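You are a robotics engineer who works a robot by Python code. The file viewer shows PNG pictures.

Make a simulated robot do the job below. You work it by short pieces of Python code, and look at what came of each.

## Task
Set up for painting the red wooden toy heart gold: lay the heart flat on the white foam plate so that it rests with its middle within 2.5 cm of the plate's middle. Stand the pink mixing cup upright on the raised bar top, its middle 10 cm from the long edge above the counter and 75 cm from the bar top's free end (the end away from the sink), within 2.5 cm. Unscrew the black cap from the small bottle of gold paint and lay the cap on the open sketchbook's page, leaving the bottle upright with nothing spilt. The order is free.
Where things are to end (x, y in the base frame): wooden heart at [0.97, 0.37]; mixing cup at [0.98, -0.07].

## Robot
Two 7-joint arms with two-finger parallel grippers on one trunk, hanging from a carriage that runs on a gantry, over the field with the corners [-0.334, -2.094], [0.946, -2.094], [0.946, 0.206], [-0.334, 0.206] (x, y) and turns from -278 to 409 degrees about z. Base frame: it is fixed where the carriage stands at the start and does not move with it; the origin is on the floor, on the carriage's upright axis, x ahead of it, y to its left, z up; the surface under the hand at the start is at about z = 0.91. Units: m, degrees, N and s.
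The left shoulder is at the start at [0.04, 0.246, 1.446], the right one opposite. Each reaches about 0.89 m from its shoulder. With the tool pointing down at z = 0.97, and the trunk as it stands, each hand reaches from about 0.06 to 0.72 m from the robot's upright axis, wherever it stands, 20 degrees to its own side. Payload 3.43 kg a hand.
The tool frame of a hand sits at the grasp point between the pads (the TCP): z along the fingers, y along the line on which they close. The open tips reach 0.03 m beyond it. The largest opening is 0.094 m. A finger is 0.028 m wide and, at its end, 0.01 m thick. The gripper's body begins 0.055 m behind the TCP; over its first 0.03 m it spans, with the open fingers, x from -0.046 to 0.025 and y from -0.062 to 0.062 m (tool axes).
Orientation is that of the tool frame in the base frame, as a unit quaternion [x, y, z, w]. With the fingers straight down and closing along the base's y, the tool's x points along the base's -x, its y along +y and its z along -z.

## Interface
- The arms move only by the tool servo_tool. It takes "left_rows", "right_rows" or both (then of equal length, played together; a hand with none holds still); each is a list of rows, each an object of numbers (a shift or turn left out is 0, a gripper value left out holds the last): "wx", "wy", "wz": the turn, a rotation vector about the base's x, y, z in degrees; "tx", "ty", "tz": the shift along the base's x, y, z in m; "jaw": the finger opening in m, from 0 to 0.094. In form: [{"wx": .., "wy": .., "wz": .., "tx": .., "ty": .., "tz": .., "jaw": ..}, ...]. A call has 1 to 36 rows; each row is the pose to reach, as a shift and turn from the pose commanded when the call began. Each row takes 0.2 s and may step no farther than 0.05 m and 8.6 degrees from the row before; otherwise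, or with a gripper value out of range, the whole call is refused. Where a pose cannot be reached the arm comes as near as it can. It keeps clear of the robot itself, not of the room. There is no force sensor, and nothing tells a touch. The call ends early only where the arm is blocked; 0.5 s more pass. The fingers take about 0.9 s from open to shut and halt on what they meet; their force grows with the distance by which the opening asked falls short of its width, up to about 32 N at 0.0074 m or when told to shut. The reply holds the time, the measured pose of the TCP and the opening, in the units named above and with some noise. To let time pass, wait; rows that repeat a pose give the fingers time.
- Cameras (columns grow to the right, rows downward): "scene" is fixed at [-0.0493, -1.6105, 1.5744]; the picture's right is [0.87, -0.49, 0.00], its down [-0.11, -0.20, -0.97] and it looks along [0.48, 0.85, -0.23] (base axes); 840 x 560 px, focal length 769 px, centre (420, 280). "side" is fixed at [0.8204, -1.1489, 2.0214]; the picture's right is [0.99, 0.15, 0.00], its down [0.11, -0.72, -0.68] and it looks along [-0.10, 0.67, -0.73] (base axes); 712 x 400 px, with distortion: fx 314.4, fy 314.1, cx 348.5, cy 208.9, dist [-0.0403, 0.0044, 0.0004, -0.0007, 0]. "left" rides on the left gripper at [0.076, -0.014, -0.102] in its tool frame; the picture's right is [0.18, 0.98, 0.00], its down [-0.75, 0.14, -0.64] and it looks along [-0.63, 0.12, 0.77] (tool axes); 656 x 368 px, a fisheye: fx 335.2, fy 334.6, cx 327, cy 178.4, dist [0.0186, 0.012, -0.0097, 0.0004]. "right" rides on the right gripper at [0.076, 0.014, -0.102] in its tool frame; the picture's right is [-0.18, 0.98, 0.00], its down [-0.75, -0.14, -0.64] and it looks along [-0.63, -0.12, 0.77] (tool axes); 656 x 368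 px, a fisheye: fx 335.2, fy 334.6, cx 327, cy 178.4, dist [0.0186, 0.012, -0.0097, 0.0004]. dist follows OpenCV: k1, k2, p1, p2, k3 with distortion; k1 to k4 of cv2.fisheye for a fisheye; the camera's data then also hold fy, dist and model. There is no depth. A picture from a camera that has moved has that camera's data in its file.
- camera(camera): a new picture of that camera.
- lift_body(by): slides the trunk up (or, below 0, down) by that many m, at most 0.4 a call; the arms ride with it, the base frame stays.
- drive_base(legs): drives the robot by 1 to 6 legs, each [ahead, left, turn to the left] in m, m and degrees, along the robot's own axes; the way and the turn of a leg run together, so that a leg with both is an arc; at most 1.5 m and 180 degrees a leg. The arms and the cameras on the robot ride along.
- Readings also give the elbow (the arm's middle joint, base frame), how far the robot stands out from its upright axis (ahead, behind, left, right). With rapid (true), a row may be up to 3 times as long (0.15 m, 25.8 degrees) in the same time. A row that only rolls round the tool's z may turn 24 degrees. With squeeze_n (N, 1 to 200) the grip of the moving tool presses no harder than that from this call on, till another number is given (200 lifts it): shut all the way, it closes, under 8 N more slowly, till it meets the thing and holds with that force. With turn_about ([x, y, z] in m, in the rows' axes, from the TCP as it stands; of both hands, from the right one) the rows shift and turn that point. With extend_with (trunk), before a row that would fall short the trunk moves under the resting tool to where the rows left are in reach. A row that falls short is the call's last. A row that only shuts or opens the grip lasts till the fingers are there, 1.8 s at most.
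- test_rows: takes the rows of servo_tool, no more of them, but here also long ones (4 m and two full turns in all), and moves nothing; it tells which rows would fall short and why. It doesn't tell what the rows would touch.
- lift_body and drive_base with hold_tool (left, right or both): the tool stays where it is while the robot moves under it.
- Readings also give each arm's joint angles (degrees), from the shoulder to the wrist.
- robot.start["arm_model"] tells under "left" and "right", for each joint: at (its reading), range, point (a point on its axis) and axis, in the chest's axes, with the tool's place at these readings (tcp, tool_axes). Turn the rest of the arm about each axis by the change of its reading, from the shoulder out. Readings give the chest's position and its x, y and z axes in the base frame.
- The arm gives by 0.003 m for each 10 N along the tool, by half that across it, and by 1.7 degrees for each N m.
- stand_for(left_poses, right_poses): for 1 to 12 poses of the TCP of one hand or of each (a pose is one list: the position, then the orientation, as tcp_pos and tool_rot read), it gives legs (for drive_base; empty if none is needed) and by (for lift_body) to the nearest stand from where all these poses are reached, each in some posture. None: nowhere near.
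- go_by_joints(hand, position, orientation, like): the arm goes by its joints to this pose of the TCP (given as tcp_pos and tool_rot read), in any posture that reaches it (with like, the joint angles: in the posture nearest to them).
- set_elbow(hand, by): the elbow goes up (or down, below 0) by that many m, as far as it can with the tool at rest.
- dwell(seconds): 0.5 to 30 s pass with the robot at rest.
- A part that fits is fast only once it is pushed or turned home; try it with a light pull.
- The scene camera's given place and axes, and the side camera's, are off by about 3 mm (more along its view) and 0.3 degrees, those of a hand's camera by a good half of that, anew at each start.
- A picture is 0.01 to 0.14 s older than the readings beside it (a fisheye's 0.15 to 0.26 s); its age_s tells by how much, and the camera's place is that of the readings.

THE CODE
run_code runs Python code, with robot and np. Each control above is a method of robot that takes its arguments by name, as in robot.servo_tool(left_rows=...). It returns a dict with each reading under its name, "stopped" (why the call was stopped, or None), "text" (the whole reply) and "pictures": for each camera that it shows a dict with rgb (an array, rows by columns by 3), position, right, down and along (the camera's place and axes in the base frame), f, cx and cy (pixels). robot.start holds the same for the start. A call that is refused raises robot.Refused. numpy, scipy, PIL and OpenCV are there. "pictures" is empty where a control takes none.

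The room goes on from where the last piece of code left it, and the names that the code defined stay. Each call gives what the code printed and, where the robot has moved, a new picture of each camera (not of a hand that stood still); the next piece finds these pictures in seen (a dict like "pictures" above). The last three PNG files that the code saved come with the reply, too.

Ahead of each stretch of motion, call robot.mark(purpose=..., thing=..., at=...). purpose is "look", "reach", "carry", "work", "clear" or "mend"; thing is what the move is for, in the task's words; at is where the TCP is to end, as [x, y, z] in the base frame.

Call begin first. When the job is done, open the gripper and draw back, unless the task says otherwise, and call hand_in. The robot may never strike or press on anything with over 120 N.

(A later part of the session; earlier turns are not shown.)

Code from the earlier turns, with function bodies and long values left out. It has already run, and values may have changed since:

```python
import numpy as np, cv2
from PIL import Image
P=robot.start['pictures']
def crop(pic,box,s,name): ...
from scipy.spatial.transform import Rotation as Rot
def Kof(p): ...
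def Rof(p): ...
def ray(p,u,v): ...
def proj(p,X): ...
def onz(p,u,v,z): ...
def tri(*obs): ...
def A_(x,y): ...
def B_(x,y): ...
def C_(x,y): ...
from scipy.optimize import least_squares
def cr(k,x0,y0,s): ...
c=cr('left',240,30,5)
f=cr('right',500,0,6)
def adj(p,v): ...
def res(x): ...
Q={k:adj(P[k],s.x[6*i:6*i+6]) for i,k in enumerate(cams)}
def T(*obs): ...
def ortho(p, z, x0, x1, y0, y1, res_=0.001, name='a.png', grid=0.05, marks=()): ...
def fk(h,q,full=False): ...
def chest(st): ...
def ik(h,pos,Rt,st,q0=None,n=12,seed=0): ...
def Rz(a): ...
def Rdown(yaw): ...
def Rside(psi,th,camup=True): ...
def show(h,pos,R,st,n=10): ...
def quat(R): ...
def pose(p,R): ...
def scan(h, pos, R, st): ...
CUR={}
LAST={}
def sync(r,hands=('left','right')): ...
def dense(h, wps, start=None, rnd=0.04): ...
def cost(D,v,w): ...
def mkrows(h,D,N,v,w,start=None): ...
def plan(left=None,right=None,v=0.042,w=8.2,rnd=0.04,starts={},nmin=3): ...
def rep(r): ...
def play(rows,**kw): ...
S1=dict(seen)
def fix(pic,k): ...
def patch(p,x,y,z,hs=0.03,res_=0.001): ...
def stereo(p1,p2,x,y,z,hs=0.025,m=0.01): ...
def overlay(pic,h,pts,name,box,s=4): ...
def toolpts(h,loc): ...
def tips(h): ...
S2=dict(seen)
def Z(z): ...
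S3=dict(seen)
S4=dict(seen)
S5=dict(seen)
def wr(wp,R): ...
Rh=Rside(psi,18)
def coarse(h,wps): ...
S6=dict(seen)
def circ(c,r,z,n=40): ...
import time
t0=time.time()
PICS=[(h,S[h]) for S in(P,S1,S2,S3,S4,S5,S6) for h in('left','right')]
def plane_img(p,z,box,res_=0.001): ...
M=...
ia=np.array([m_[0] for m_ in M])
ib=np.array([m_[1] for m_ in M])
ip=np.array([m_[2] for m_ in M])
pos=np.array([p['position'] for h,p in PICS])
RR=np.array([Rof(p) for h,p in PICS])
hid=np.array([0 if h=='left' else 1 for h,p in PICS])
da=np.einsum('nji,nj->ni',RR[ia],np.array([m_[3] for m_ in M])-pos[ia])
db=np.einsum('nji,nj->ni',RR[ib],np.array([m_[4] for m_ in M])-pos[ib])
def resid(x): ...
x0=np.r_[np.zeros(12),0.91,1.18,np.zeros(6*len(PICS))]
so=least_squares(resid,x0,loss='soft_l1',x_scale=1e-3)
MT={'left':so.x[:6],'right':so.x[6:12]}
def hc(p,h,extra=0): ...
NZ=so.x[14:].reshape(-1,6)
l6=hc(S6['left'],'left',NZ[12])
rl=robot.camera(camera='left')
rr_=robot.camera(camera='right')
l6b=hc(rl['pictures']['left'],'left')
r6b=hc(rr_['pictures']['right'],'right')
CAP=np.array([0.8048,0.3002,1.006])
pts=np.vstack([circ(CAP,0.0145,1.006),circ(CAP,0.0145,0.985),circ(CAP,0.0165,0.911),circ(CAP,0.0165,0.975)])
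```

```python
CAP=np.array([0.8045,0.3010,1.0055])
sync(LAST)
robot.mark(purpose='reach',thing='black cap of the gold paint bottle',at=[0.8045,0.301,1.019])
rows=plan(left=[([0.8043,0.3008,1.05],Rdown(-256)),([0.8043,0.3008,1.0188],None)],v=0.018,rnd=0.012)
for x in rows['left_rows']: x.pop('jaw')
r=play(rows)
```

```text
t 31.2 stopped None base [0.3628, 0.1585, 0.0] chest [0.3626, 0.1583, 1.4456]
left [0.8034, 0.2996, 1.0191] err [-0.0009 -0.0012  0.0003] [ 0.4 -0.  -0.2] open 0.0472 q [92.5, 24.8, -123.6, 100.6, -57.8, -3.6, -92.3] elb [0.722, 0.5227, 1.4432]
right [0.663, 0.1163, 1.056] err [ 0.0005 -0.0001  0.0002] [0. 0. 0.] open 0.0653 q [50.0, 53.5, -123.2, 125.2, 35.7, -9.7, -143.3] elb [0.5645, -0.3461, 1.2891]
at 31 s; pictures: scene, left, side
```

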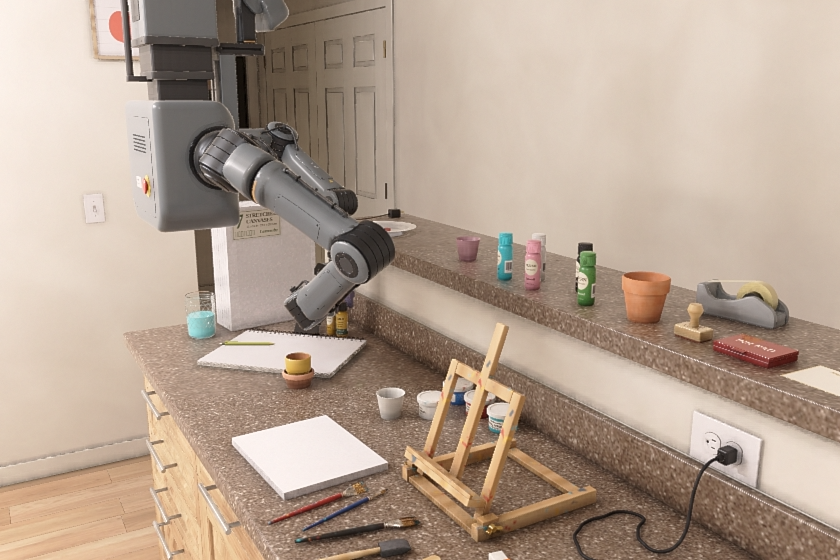

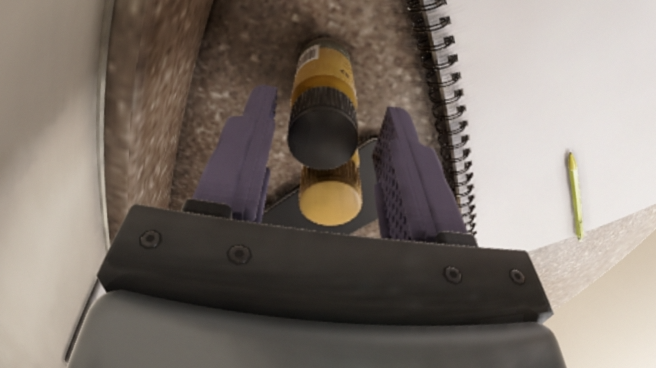

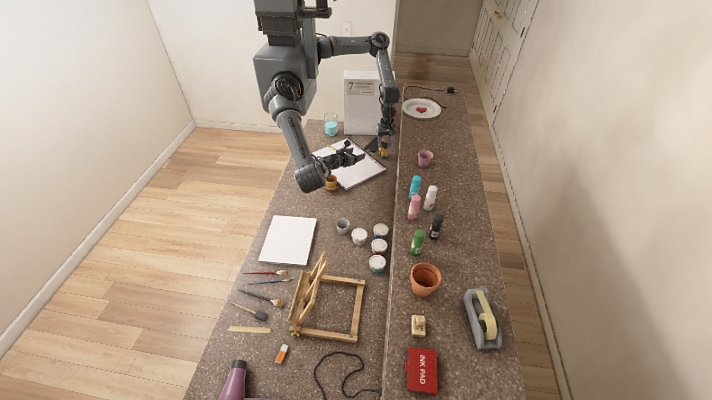

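```python
S7=dict(seen); l7=hc(S7['left'],'left')
tc=np.array(LAST['left_tcp_pos'])
ortho(l7,1.0055,0.76,0.85,0.26,0.36,0.00015,'a.png',0.01,marks=[(tc[0],tc[1],0.0147)])
overlay(l7,'left',np.vstack([tips('left'),circ(tc,0.0147,1.0055),circ(tc,0.0147,0.985)]),'b.png',(230,20,430,240),5)
```

```text
at 31 s; pictures: a.png, b.png
```

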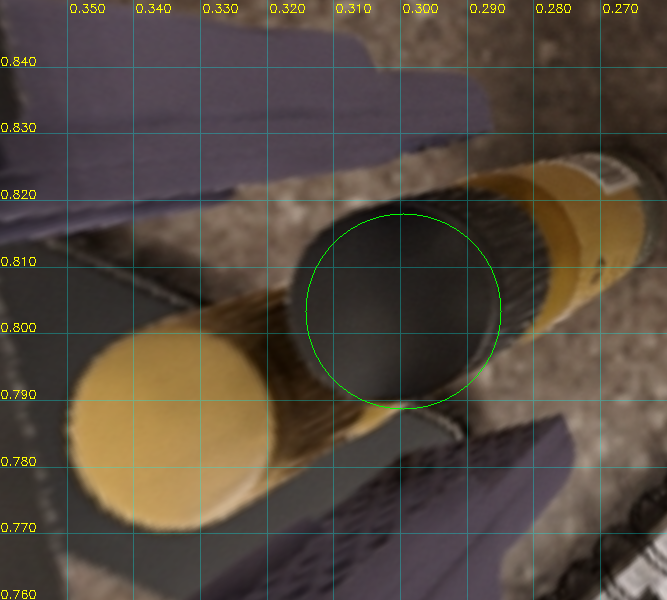

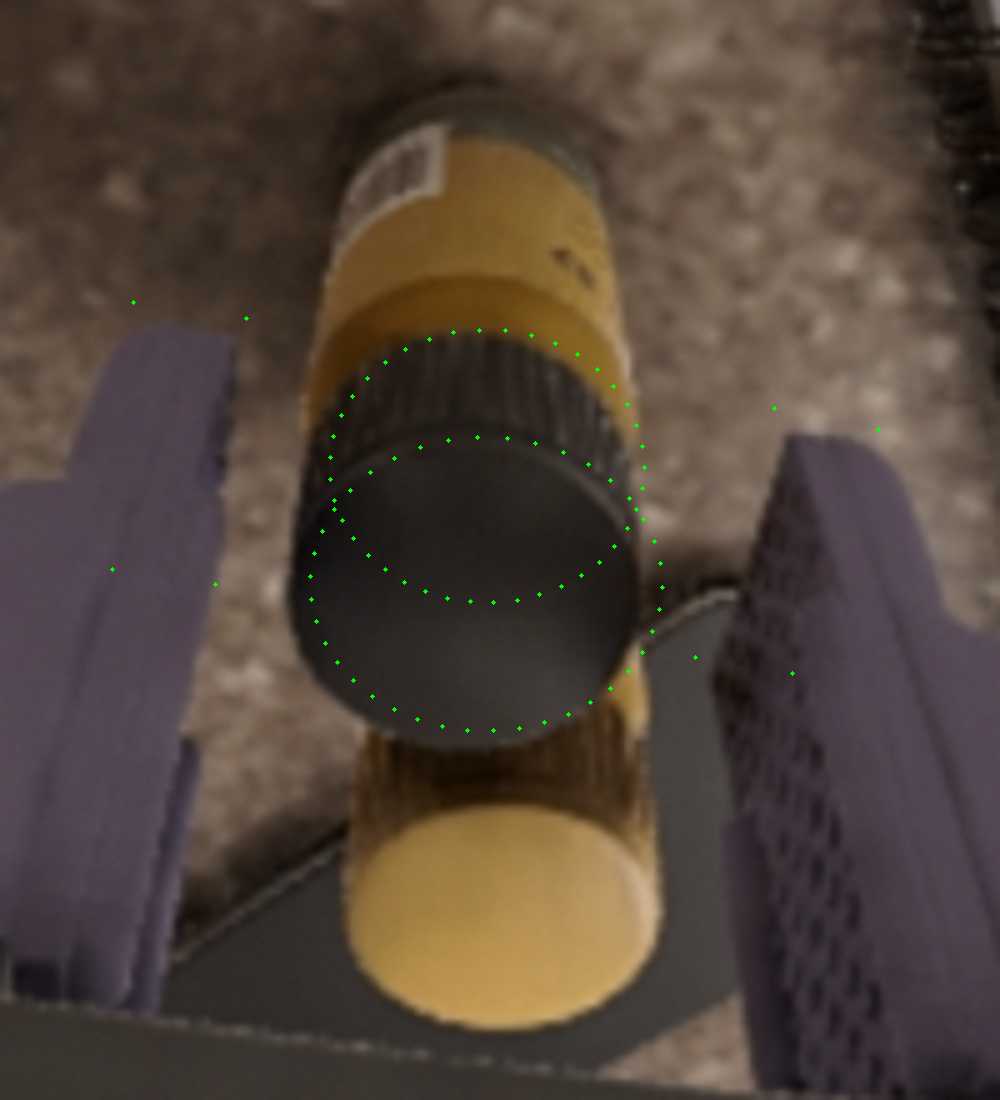

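```python
r=play(dict(left_rows=[dict(tx=0.001,ty=0.001,jaw=0.038),dict(tx=0.001,ty=0.001,jaw=0.0)]),squeeze_n=200)
if 0.024<r['left_opening']<0.031:
    robot.mark(purpose='carry',thing='gold paint bottle, by its cap, to the right hand',at=[0.71,0.20,1.089])
    W=np.array([0.71,0.20,1.0755]); WL=W+Z(0.0135)
    rows=plan(left=[([0.804,0.291,1.045],None),([0.785,0.26,1.085],Rdown(-264)),(WL,Rdown(-296))],v=0.022,w=7,rnd=0.015)
    t=robot.test_rows(**rows)['text']; print(len(rows['left_rows']),t)
    if 'every row' in t: r=play(rows)
```

```text
t 32.3 stopped None base [0.3628, 0.1585, 0.0] chest [0.3626, 0.1583, 1.4456]
left [0.8039, 0.3015, 1.0195] err [-0.0014 -0.0003  0.0007] [ 0.3 -0.1 -0.2] open 0.0284 q [92.5, 24.9, -123.7, 100.4, -57.7, -3.5, -92.5] elb [0.7211, 0.5272, 1.4407]
right [0.663, 0.1163, 1.0561] err [ 0.0005 -0.0001  0.0003] [0. 0. 0.] open 0.0653 q [50.0, 53.5, -123.2, 125.2, 35.7, -9.7, -143.3] elb [0.5645, -0.3461, 1.2891]
11 every row is in reach
t 34.9 stopped None base [0.3628, 0.1585, 0.0] chest [0.3636, 0.1567, 1.4489]
left [0.7088, 0.1981, 1.089] err [-0.0012 -0.0019  0.    ] [-0.  -0.2 -0.4] open 0.0284 q [99.6, 12.1, -118.1, 116.5, -62.5, -2.8, -105.2] elb [0.7363, 0.4508, 1.4914]
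right [0.6627, 0.1163, 1.0558] err [ 0.0002 -0.0001  0.    ] [0. 0. 0.] open 0.0653 q [49.7, 53.3, -123.2, 124.7, 35.9, -9.4, -143.3] elb [0.565, -0.344, 1.2896]
at 35 s; pictures: scene, left, side
```

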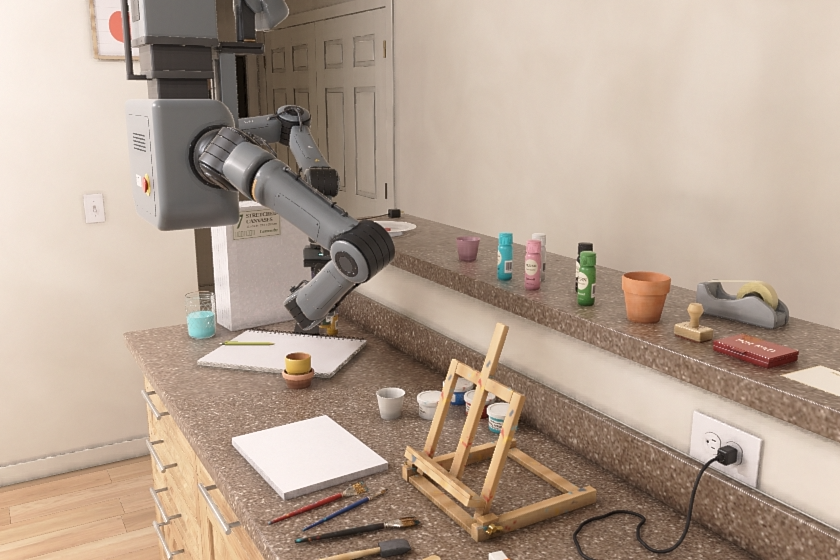

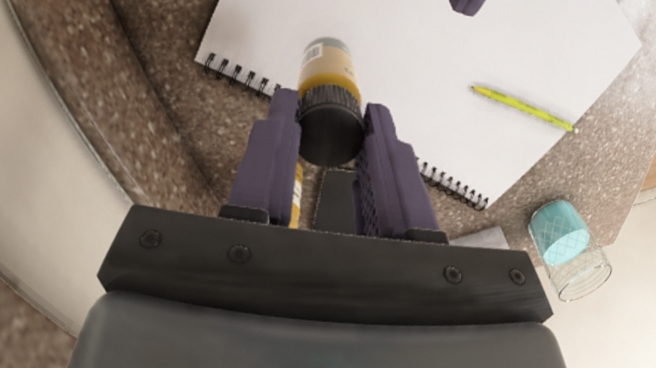

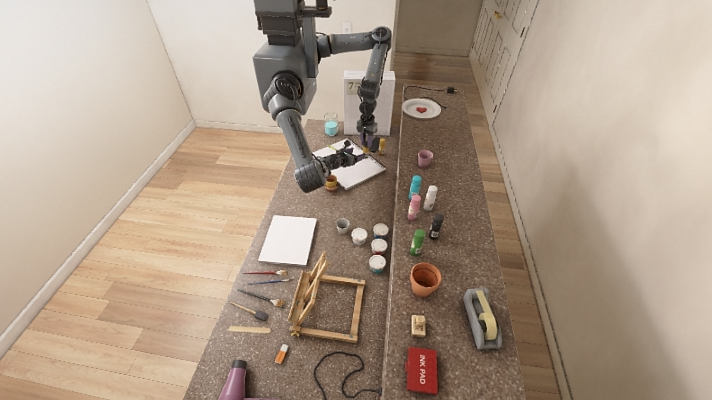

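```python
S8=dict(seen); sync(LAST)
ax=CUR['left'][0].copy()
GZ=ax[2]-0.0135-0.095+0.048
HP=np.array([ax[0],ax[1],GZ])-0.012*Rh[:,2]
robot.mark(purpose='reach',thing='body of the gold paint bottle',at=HP.round(4).tolist())
rows=plan(right=[(HP,Rh,0.055)],v=0.022)
t=robot.test_rows(**rows)['text']; print(len(rows['right_rows']),t)
if 'every row' in t: r=play(rows)
rl=robot.camera(camera='left'); Image.fromarray(rl['pictures']['left']['rgb']).save('a.png')
```

```text
6 every row is in reach
t 36.4 stopped None base [0.3628, 0.1585, 0.0] chest [0.3636, 0.1566, 1.4489]
left [0.7092, 0.1982, 1.089] err [0.0004 0.0001 0.    ] [ 0.   0.2 -0. ] open 0.0284 q [99.6, 12.2, -118.1, 116.4, -62.5, -2.8, -105.2] elb [0.7363, 0.4508, 1.4914]
right [0.7025, 0.1874, 1.0322] err [-0.0006 -0.0008 -0.    ] [-0.  -0.1 -0.1] open 0.0555 q [48.3, 39.6, -117.0, 113.5, 33.2, -14.7, -137.4] elb [0.601, -0.2819, 1.2529]
at 36 s; pictures: scene, right, side, a.png
```

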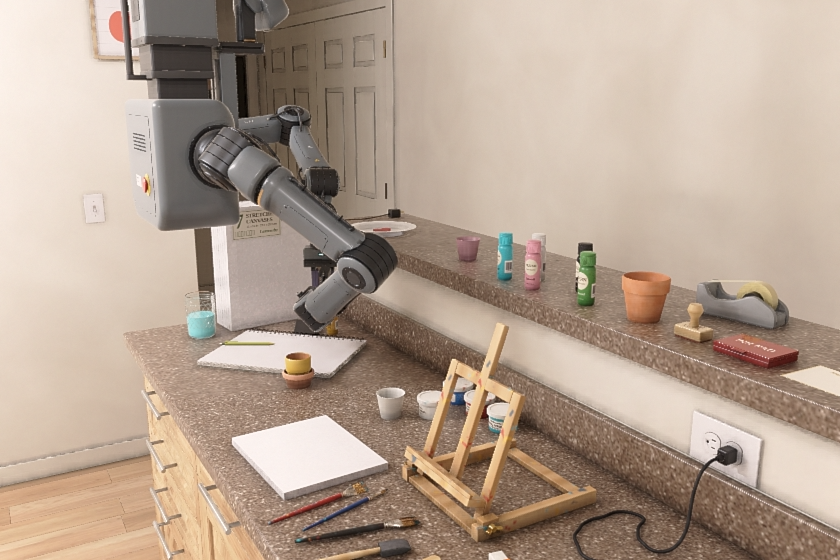

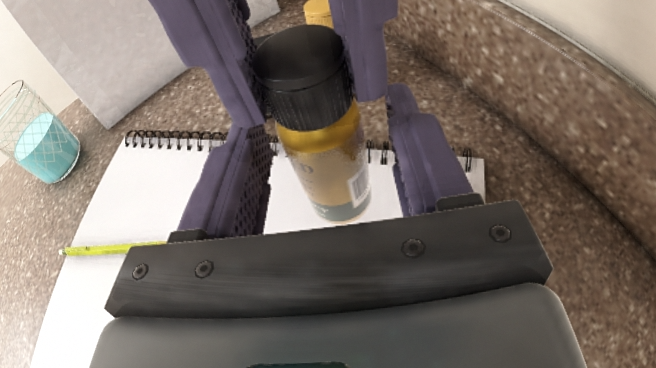

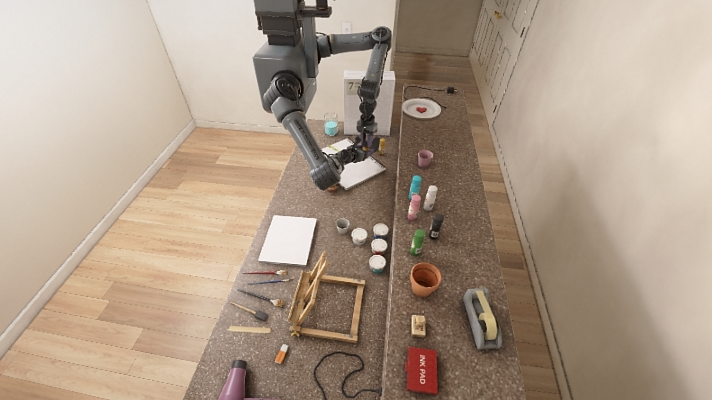

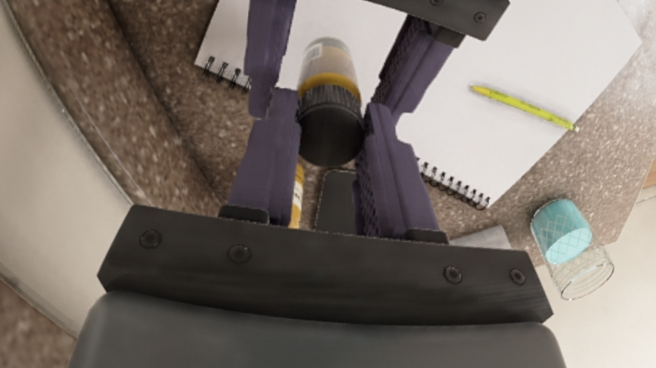

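```python
S9=dict(seen)
r=play(dict(right_rows=[dict(jaw=0.0)]),squeeze_n=200)
pa=robot.camera(camera='right')['pictures']['right']
if 0.028<r['right_opening']<0.036:
    robot.mark(purpose='work',thing='unscrew the black cap from the gold paint bottle',at=(CUR['left'][0]+Z(0.002)).round(4).tolist())
    angs=[4,10,18,26,34,42]
    r=play(dict(left_rows=[dict(wz=float(a_),tz=0.003*a_/360) for a_ in angs]))
    pb=robot.camera(camera='right')['pictures']['right']
    Image.fromarray(np.hstack([pa['rgb'][0:240,220:440],pb['rgb'][0:240,220:440]])).resize((1320,720),Image.BICUBIC).save('a.png')
```

```text
t 37.8 stopped None base [0.3628, 0.1585, 0.0] chest [0.3636, 0.1567, 1.4489]
left [0.7091, 0.1985, 1.089] err [0.0003 0.0004 0.    ] [0.1 0.1 0. ] open 0.0284 q [99.6, 12.1, -118.2, 116.5, -62.6, -2.9, -105.3] elb [0.736, 0.4494, 1.4896]
right [0.7022, 0.1876, 1.0319] err [-0.0009 -0.0006 -0.0003] [ 0.  -0.1  0.6] open 0.0331 q [48.6, 39.7, -117.1, 113.4, 32.6, -14.1, -137.2] elb [0.6034, -0.2825, 1.2552]
t 39.4 stopped None base [0.3628, 0.1585, 0.0] chest [0.3636, 0.1567, 1.4489]
left [0.7096, 0.1995, 1.0906] err [0.0008 0.0014 0.0012] [-0.   0.2  0.7] open 0.0284 q [95.6, 14.3, -113.6, 116.0, -67.5, -4.5, -64.4] elb [0.7352, 0.4618, 1.469]
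right [0.7028, 0.1875, 1.0324] err [-0.0003 -0.0007  0.0002] [ 0.  -0.  -0.2] open 0.0319 q [48.3, 39.6, -117.0, 113.5, 33.1, -14.7, -137.4] elb [0.6038, -0.284, 1.2523]
at 39 s; pictures: scene, right, left, side, a.png
```

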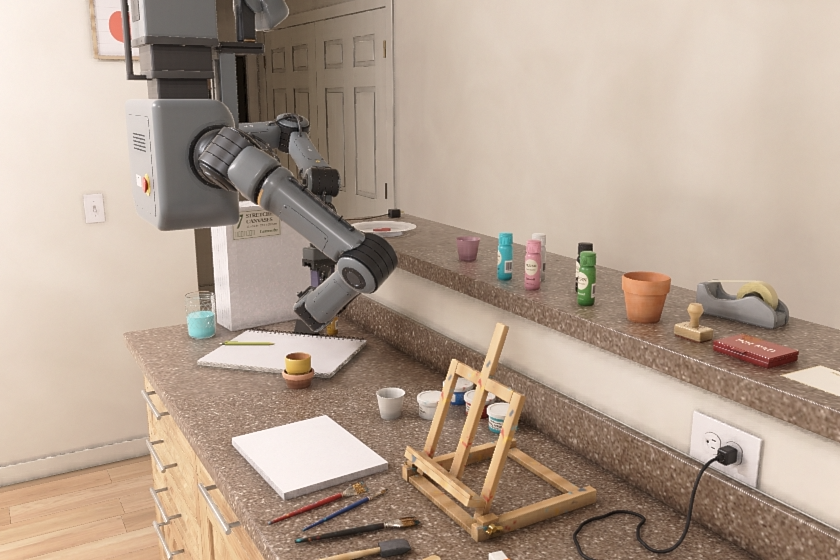

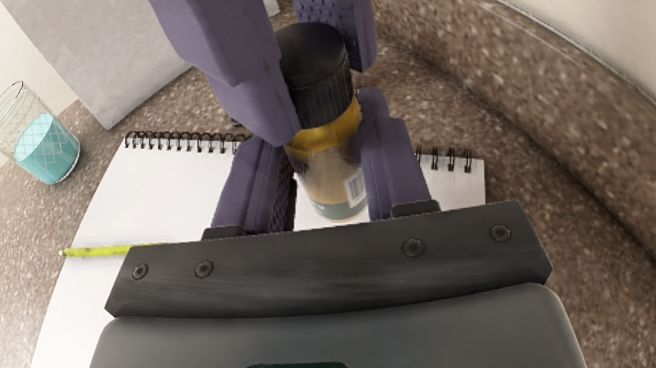

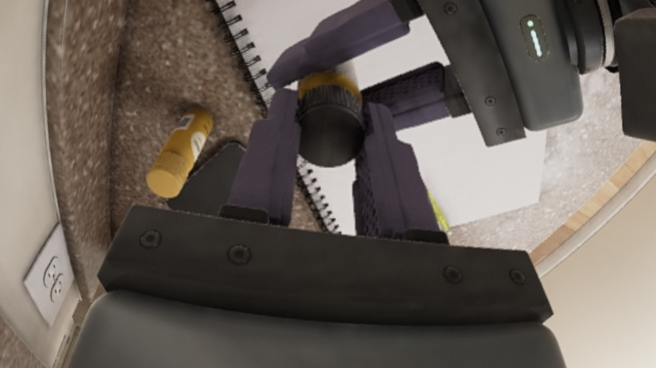

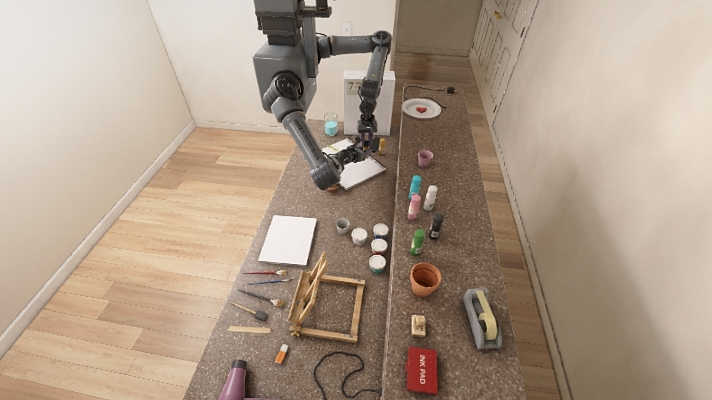

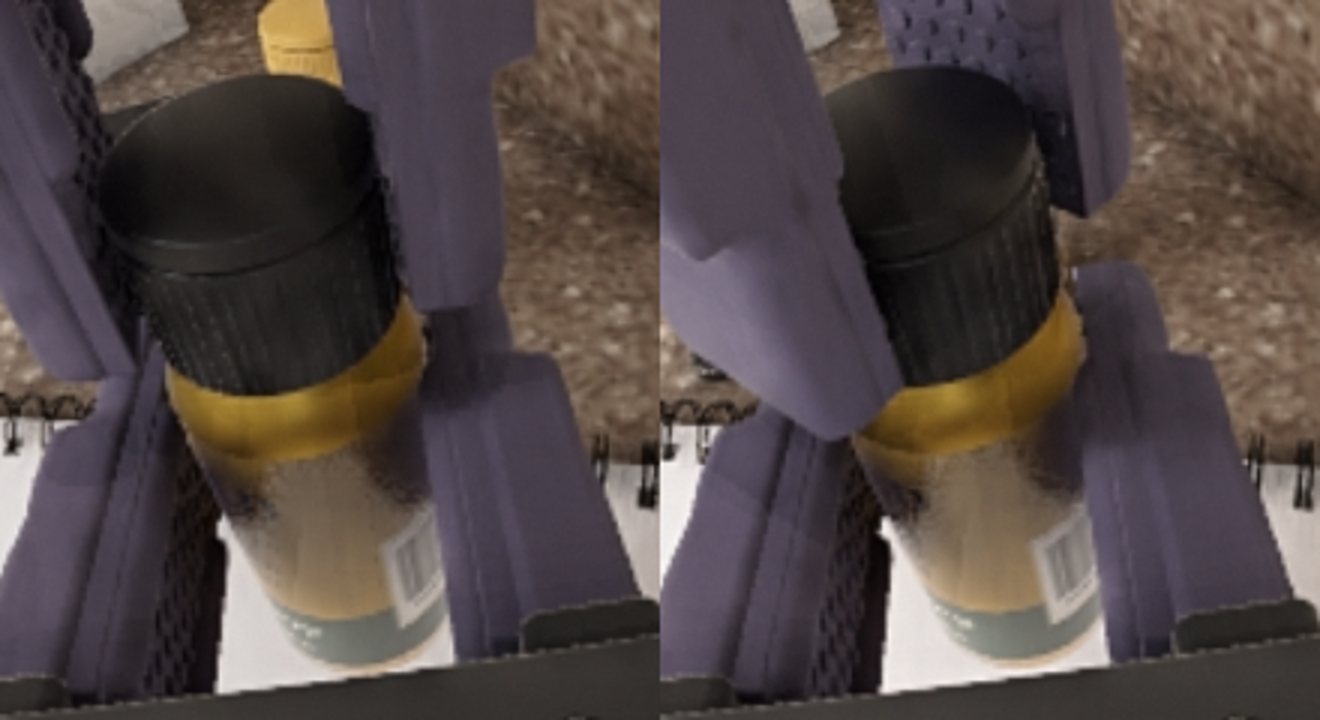

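```python
def roll(total,step,pitch,tz_end=0):
    N=int(np.ceil(abs(total)/step+1.2)); sp=np.minimum(1,np.minimum((np.arange(N)+1)/2.,(N-np.arange(N))/2.5)); a_=np.cumsum(sp)/sp.sum()*total
    return [dict(wz=float(x),tz=float(pitch*x/360)) for x in a_]
rows=dict(left_rows=roll(231,16,0.004)); t=robot.test_rows(**rows)['text']; print(t)
if 'every row' in t:
    try: r=play(rows)
    except robot.Refused as ex:
        print('refused',ex); r=play(dict(left_rows=roll(231,8.4,0.004)))
pc=robot.camera(camera='right')['pictures']['right']
Image.fromarray(np.hstack([pa['rgb'][0:240,220:440],pc['rgb'][0:240,220:440]])).resize((1320,720),Image.BICUBIC).save('a.png')
```

```text
every row is in reach
t 43.1 stopped None base [0.3628, 0.1585, 0.0] chest [0.3629, 0.1573, 1.4463]
left [0.7101, 0.1995, 1.0919] err [ 0.0013  0.0014 -0.    ] [-0.4 -0.5  0.8] open 0.0284 q [93.2, 15.7, -110.2, 116.2, -70.8, -6.0, 166.2] elb [0.7382, 0.4688, 1.4542]
right [0.702, 0.1902, 1.0324] err [-0.0011  0.002   0.0002] [-0.1  0.   0.2] open 0.0319 q [48.9, 39.4, -117.5, 114.0, 33.2, -15.2, -137.4] elb [0.6039, -0.2834, 1.2534]
at 43 s; pictures: scene, left, side, a.png
```

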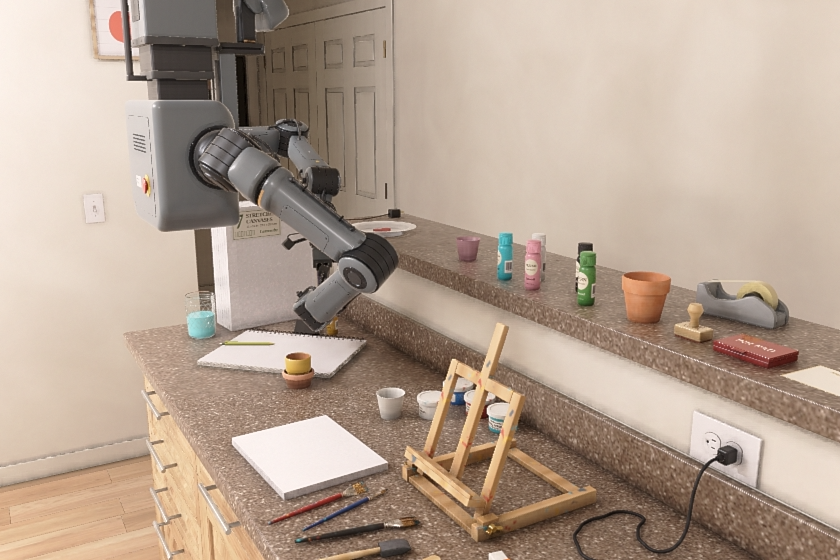

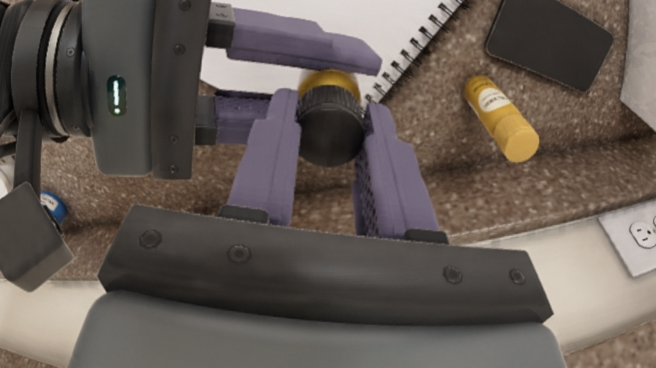

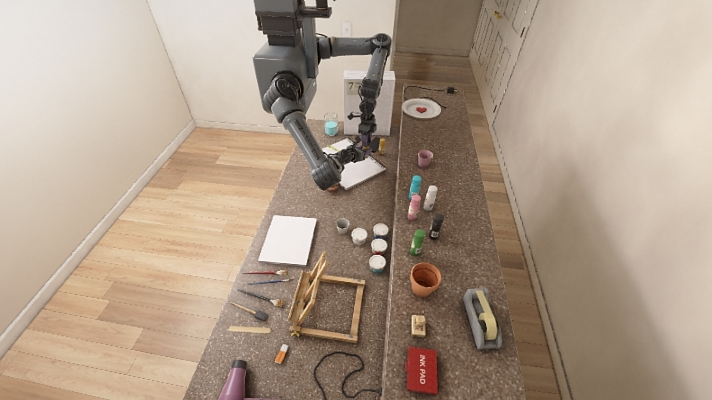

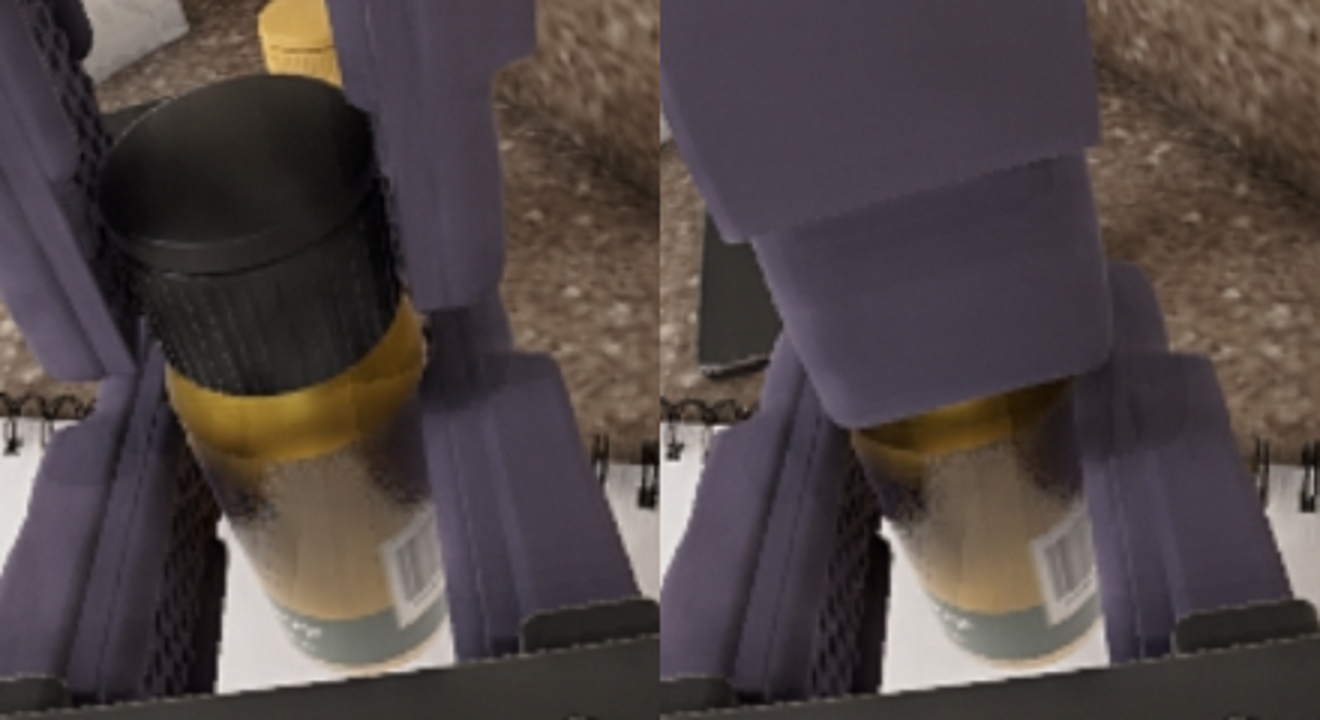

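```python
S10=dict(seen); z0=(LAST['left_tcp_pos'][2],LAST['right_tcp_pos'][2])
r=play(dict(left_rows=[dict(tz=0.002),dict(tz=0.004)]))
print('rise left,right',r['left_tcp_pos'][2]-z0[0],r['right_tcp_pos'][2]-z0[1])
pd_=robot.camera(camera='right')['pictures']['right']; pl_=robot.camera(camera='left')['pictures']['left']
Image.fromarray(np.vstack([np.hstack([pc['rgb'][40:200,220:440],pd_['rgb'][40:200,220:440]]),np.hstack([S10['left']['rgb'][20:180,220:440],pl_['rgb'][20:180,220:440]])])).resize((1320,960),Image.BICUBIC).save('a.png')
```

```text
t 43.7 stopped None base [0.3628, 0.1585, 0.0] chest [0.363, 0.1573, 1.4463]
left [0.7094, 0.2008, 1.0947] err [ 0.0006  0.0027 -0.0012] [-0.3 -0.5  0.8] open 0.0284 q [93.4, 15.7, -110.0, 116.4, -71.1, -5.8, 166.4] elb [0.7358, 0.468, 1.4554]
right [0.7026, 0.1895, 1.0349] err [-0.0005  0.0013  0.0027] [ 0.1 -0.1  0.3] open 0.0319 q [49.0, 39.5, -117.5, 114.2, 33.2, -15.2, -137.5] elb [0.6039, -0.2834, 1.2534]
rise left,right 0.0027999999999999137 0.0024999999999999467
at 44 s; pictures: scene, side, a.png
```

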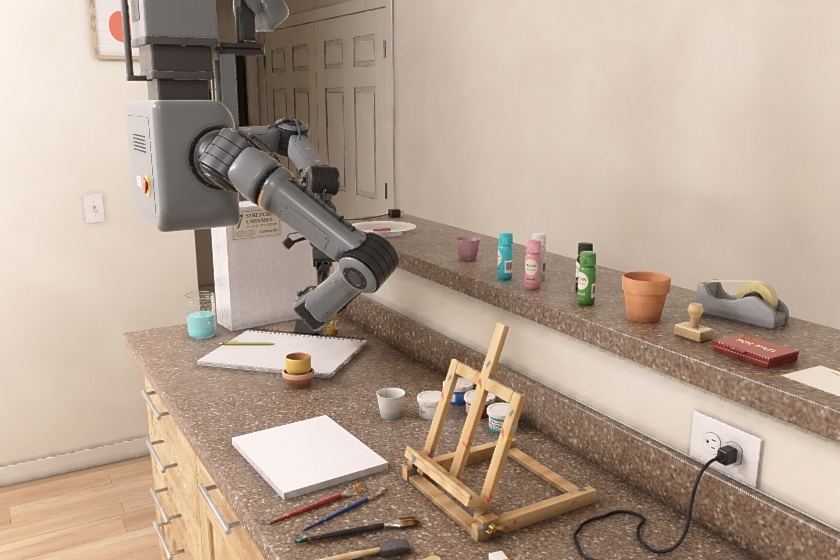

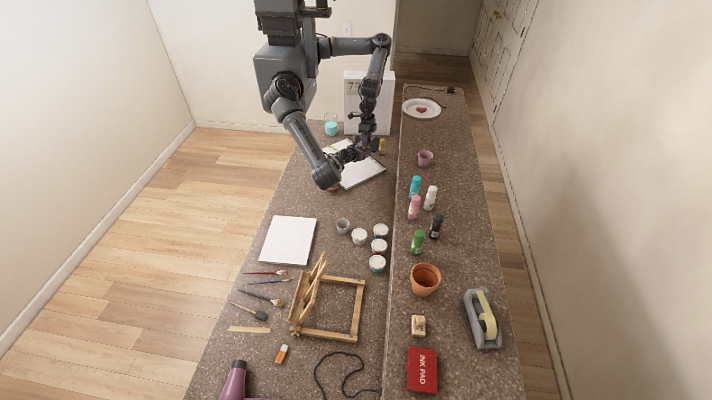

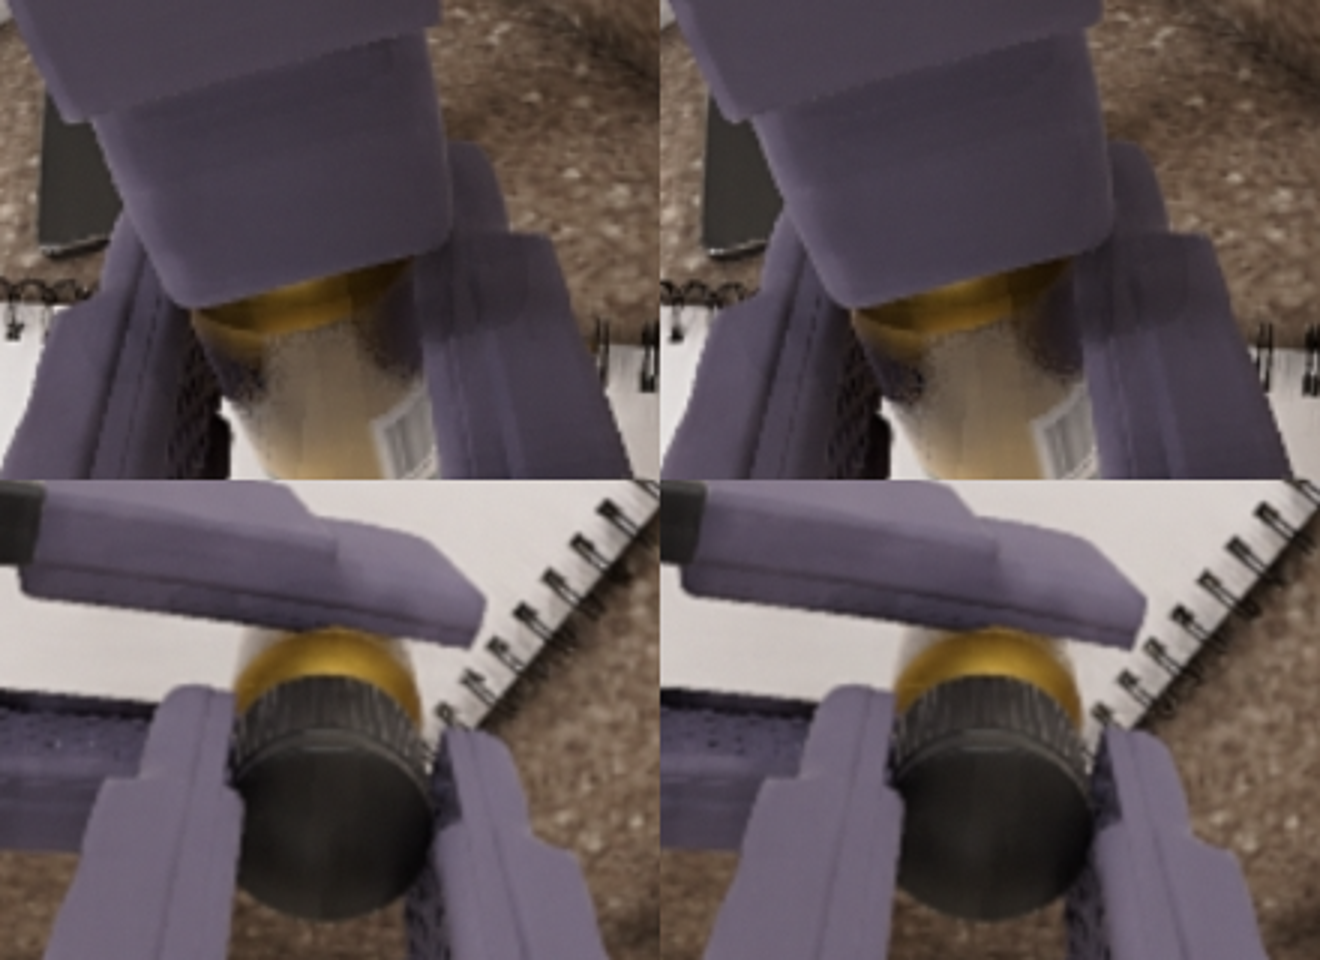

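```python
robot.mark(purpose='work',thing='unscrew the black cap: grip anew for a second stroke',at=(CUR['left'][0]-Z(0.004)).round(4).tolist())
r=play(dict(left_rows=[dict(tz=-0.004),dict(tz=-0.004,jaw=0.046)]))
rows=dict(left_rows=roll(-330,22.5,0.0)); t=robot.test_rows(**rows)['text']; print(t)
if 'every row' in t: r=play(rows)
pe=robot.camera(camera='right')['pictures']['right']
Image.fromarray(np.hstack([pa['rgb'][0:240,220:440],pe['rgb'][0:240,220:440]])).resize((1320,720),Image.BICUBIC).save('a.png')
```

```text
t 44.6 stopped None base [0.3628, 0.1585, 0.0] chest [0.363, 0.1572, 1.4463]
left [0.7095, 0.2, 1.0925] err [0.0007 0.0019 0.0006] [0.1 0.1 0.4] open 0.0456 q [93.2, 15.5, -110.1, 116.0, -71.2, -5.5, 165.8] elb [0.7369, 0.468, 1.4558]
right [0.7043, 0.1879, 1.0315] err [ 0.0012 -0.0003 -0.0007] [ 0.1 -0.  -0. ] open 0.0321 q [48.8, 39.5, -117.5, 113.8, 33.4, -15.0, -137.3] elb [0.6031, -0.2834, 1.2504]
every row is in reach
t 48.2 stopped None base [0.3628, 0.1585, 0.0] chest [0.363, 0.1572, 1.4468]
left [0.7096, 0.1998, 1.092] err [0.0008 0.0017 0.0001] [ 0.1 -0.2 -0.1] open 0.0456 q [114.5, 2.4, -133.7, 118.7, -42.1, 3.7, -155.4] elb [0.7207, 0.3947, 1.5693]
right [0.7042, 0.1881, 1.0316] err [ 0.0011 -0.0001 -0.0006] [ 0.   0.  -0.1] open 0.0321 q [48.8, 39.5, -117.5, 113.7, 33.4, -14.9, -137.3] elb [0.6028, -0.2821, 1.2528]
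at 48 s; pictures: scene, left, side, a.png
```

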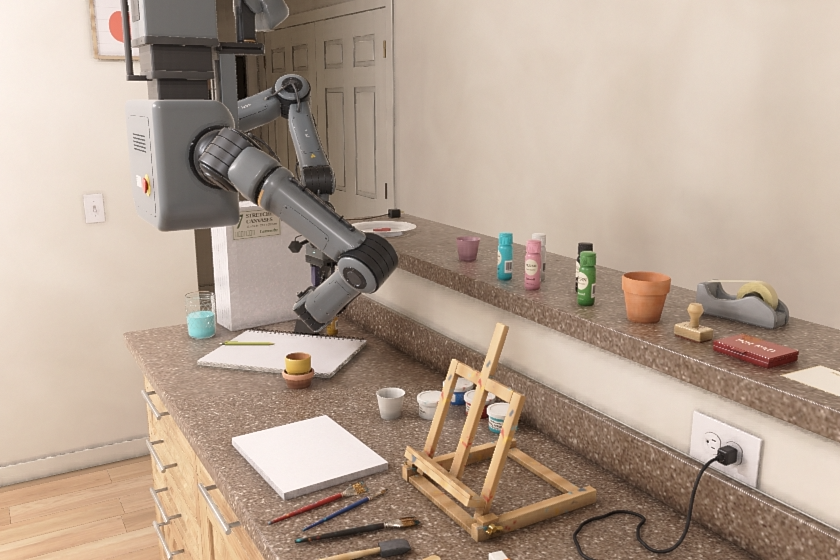

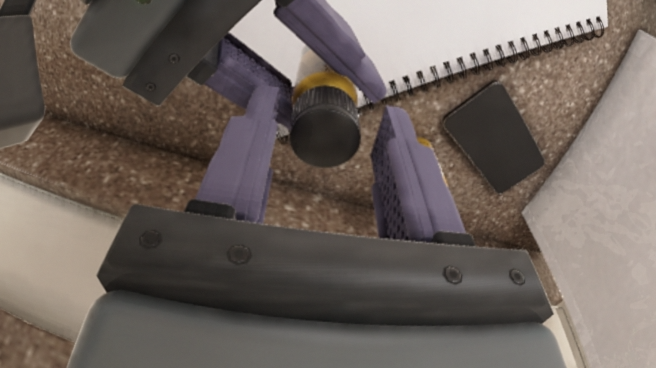

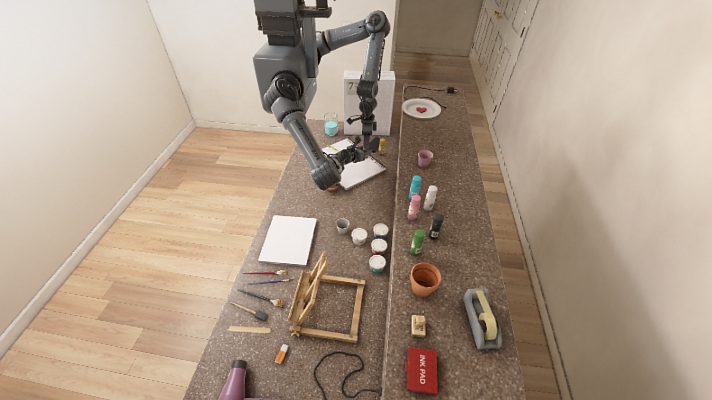

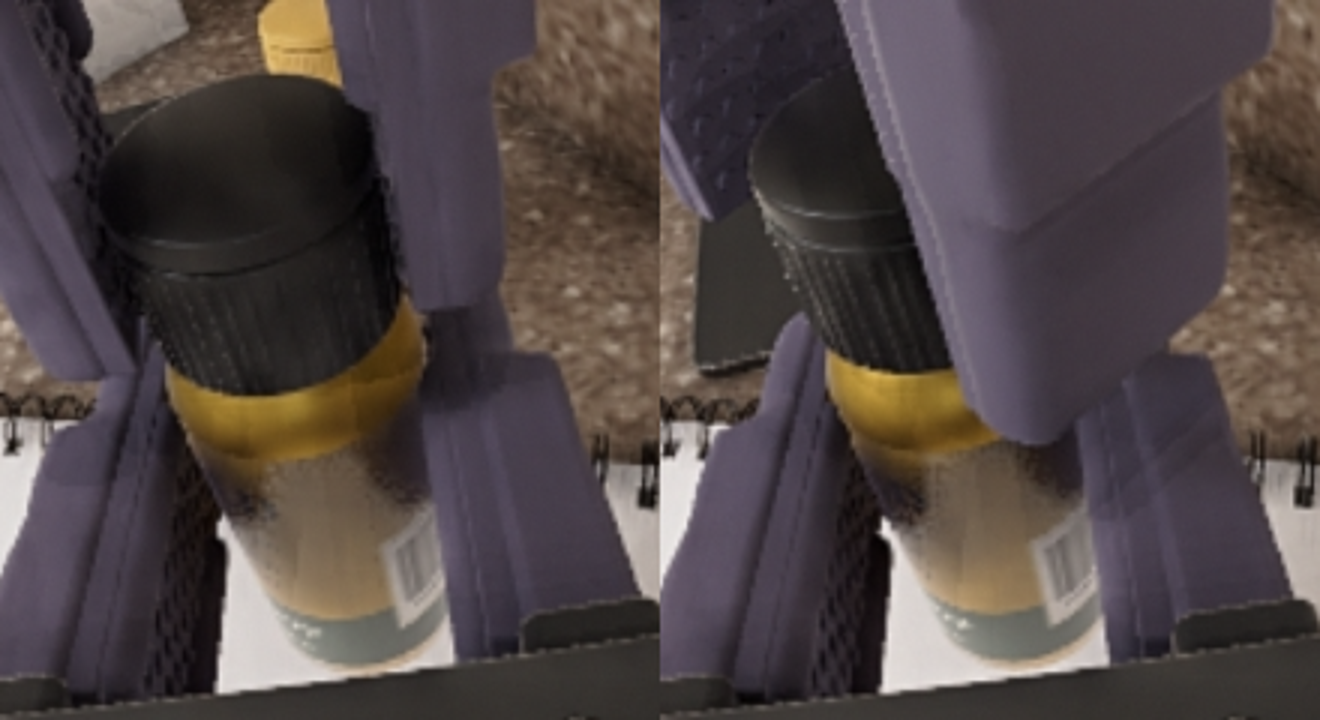

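```python
robot.mark(purpose='work',thing='unscrew the black cap from the gold paint bottle',at=(CUR['left'][0]+Z(0.007)).round(4).tolist())
r=play(dict(left_rows=[dict(ty=-0.001,jaw=0.037),dict(ty=-0.001,jaw=0.0)]))
rows=dict(left_rows=roll(315,18,0.004)); t=robot.test_rows(**rows)['text']; print(t)
if 'every row' in t and 0.026<r['left_opening']<0.031:
    r=play(rows); z0=(LAST['left_tcp_pos'][2],LAST['right_tcp_pos'][2])
    pc=robot.camera(camera='right')['pictures']['right']; pl0=robot.camera(camera='left')['pictures']['left']
    r=play(dict(left_rows=[dict(tz=0.002),dict(tz=0.004)]))
    print('rise left,right',r['left_tcp_pos'][2]-z0[0],r['right_tcp_pos'][2]-z0[1])
    pd_=robot.camera(camera='right')['pictures']['right']; pl_=robot.camera(camera='left')['pictures']['left']
    Image.fromarray(np.vstack([np.hstack([pc['rgb'][40:200,220:440],pd_['rgb'][40:200,220:440]]),np.hstack([pl0['rgb'][20:180,220:440],pl_['rgb'][20:180,220:440]])])).resize((1320,960),Image.BICUBIC).save('a.png')
```

```text
t 49.1 stopped None base [0.3628, 0.1585, 0.0] chest [0.3619, 0.1584, 1.4465]
left [0.7099, 0.1983, 1.0917] err [ 0.0011  0.0012 -0.0002] [ 0.1 -0.2 -0.2] open 0.0287 q [114.4, 2.3, -133.7, 118.5, -42.1, 3.8, -155.6] elb [0.7187, 0.3953, 1.5677]
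right [0.7043, 0.1883, 1.0316] err [ 0.0012  0.0001 -0.0006] [ 0.  -0.1  0. ] open 0.0321 q [48.8, 39.5, -117.5, 113.7, 33.4, -15.0, -137.3] elb [0.6055, -0.2852, 1.2532]
every row is in reach
t 53.3 stopped None base [0.3628, 0.1585, 0.0] chest [0.3634, 0.1572, 1.4424]
left [0.7096, 0.1971, 1.0956] err [0.0008 0.     0.0002] [ 0.  -0.1  0.2] open 0.0287 q [94.1, 15.4, -109.9, 116.5, -71.3, -4.8, 151.2] elb [0.7376, 0.4651, 1.458]
right [0.7043, 0.1881, 1.0318] err [ 0.0012 -0.0001 -0.0004] [ 0.  -0.   0.2] open 0.0321 q [49.1, 39.7, -117.4, 114.4, 33.2, -15.3, -137.3] elb [0.6044, -0.281, 1.2495]
t 54.1 stopped None base [0.3628, 0.1585, 0.0] chest [0.3634, 0.1573, 1.4424]
left [0.7096, 0.1993, 1.1003] err [0.0008 0.0022 0.0009] [-0.1 -0.1  0.2] open 0.0287 q [94.5, 15.7, -109.5, 116.8, -71.5, -4.4, 151.2] elb [0.7353, 0.4713, 1.4606]
right [0.7027, 0.1869, 1.0318] err [-0.0004 -0.0013 -0.0004] [-0.1  0.   0.2] open 0.0321 q [49.1, 39.7, -117.4, 114.4, 33.2, -15.3, -137.3] elb [0.6044, -0.281, 1.2495]
rise left,right 0.0047000000000001485 0.0
at 54 s; pictures: scene, left, side, a.png
```

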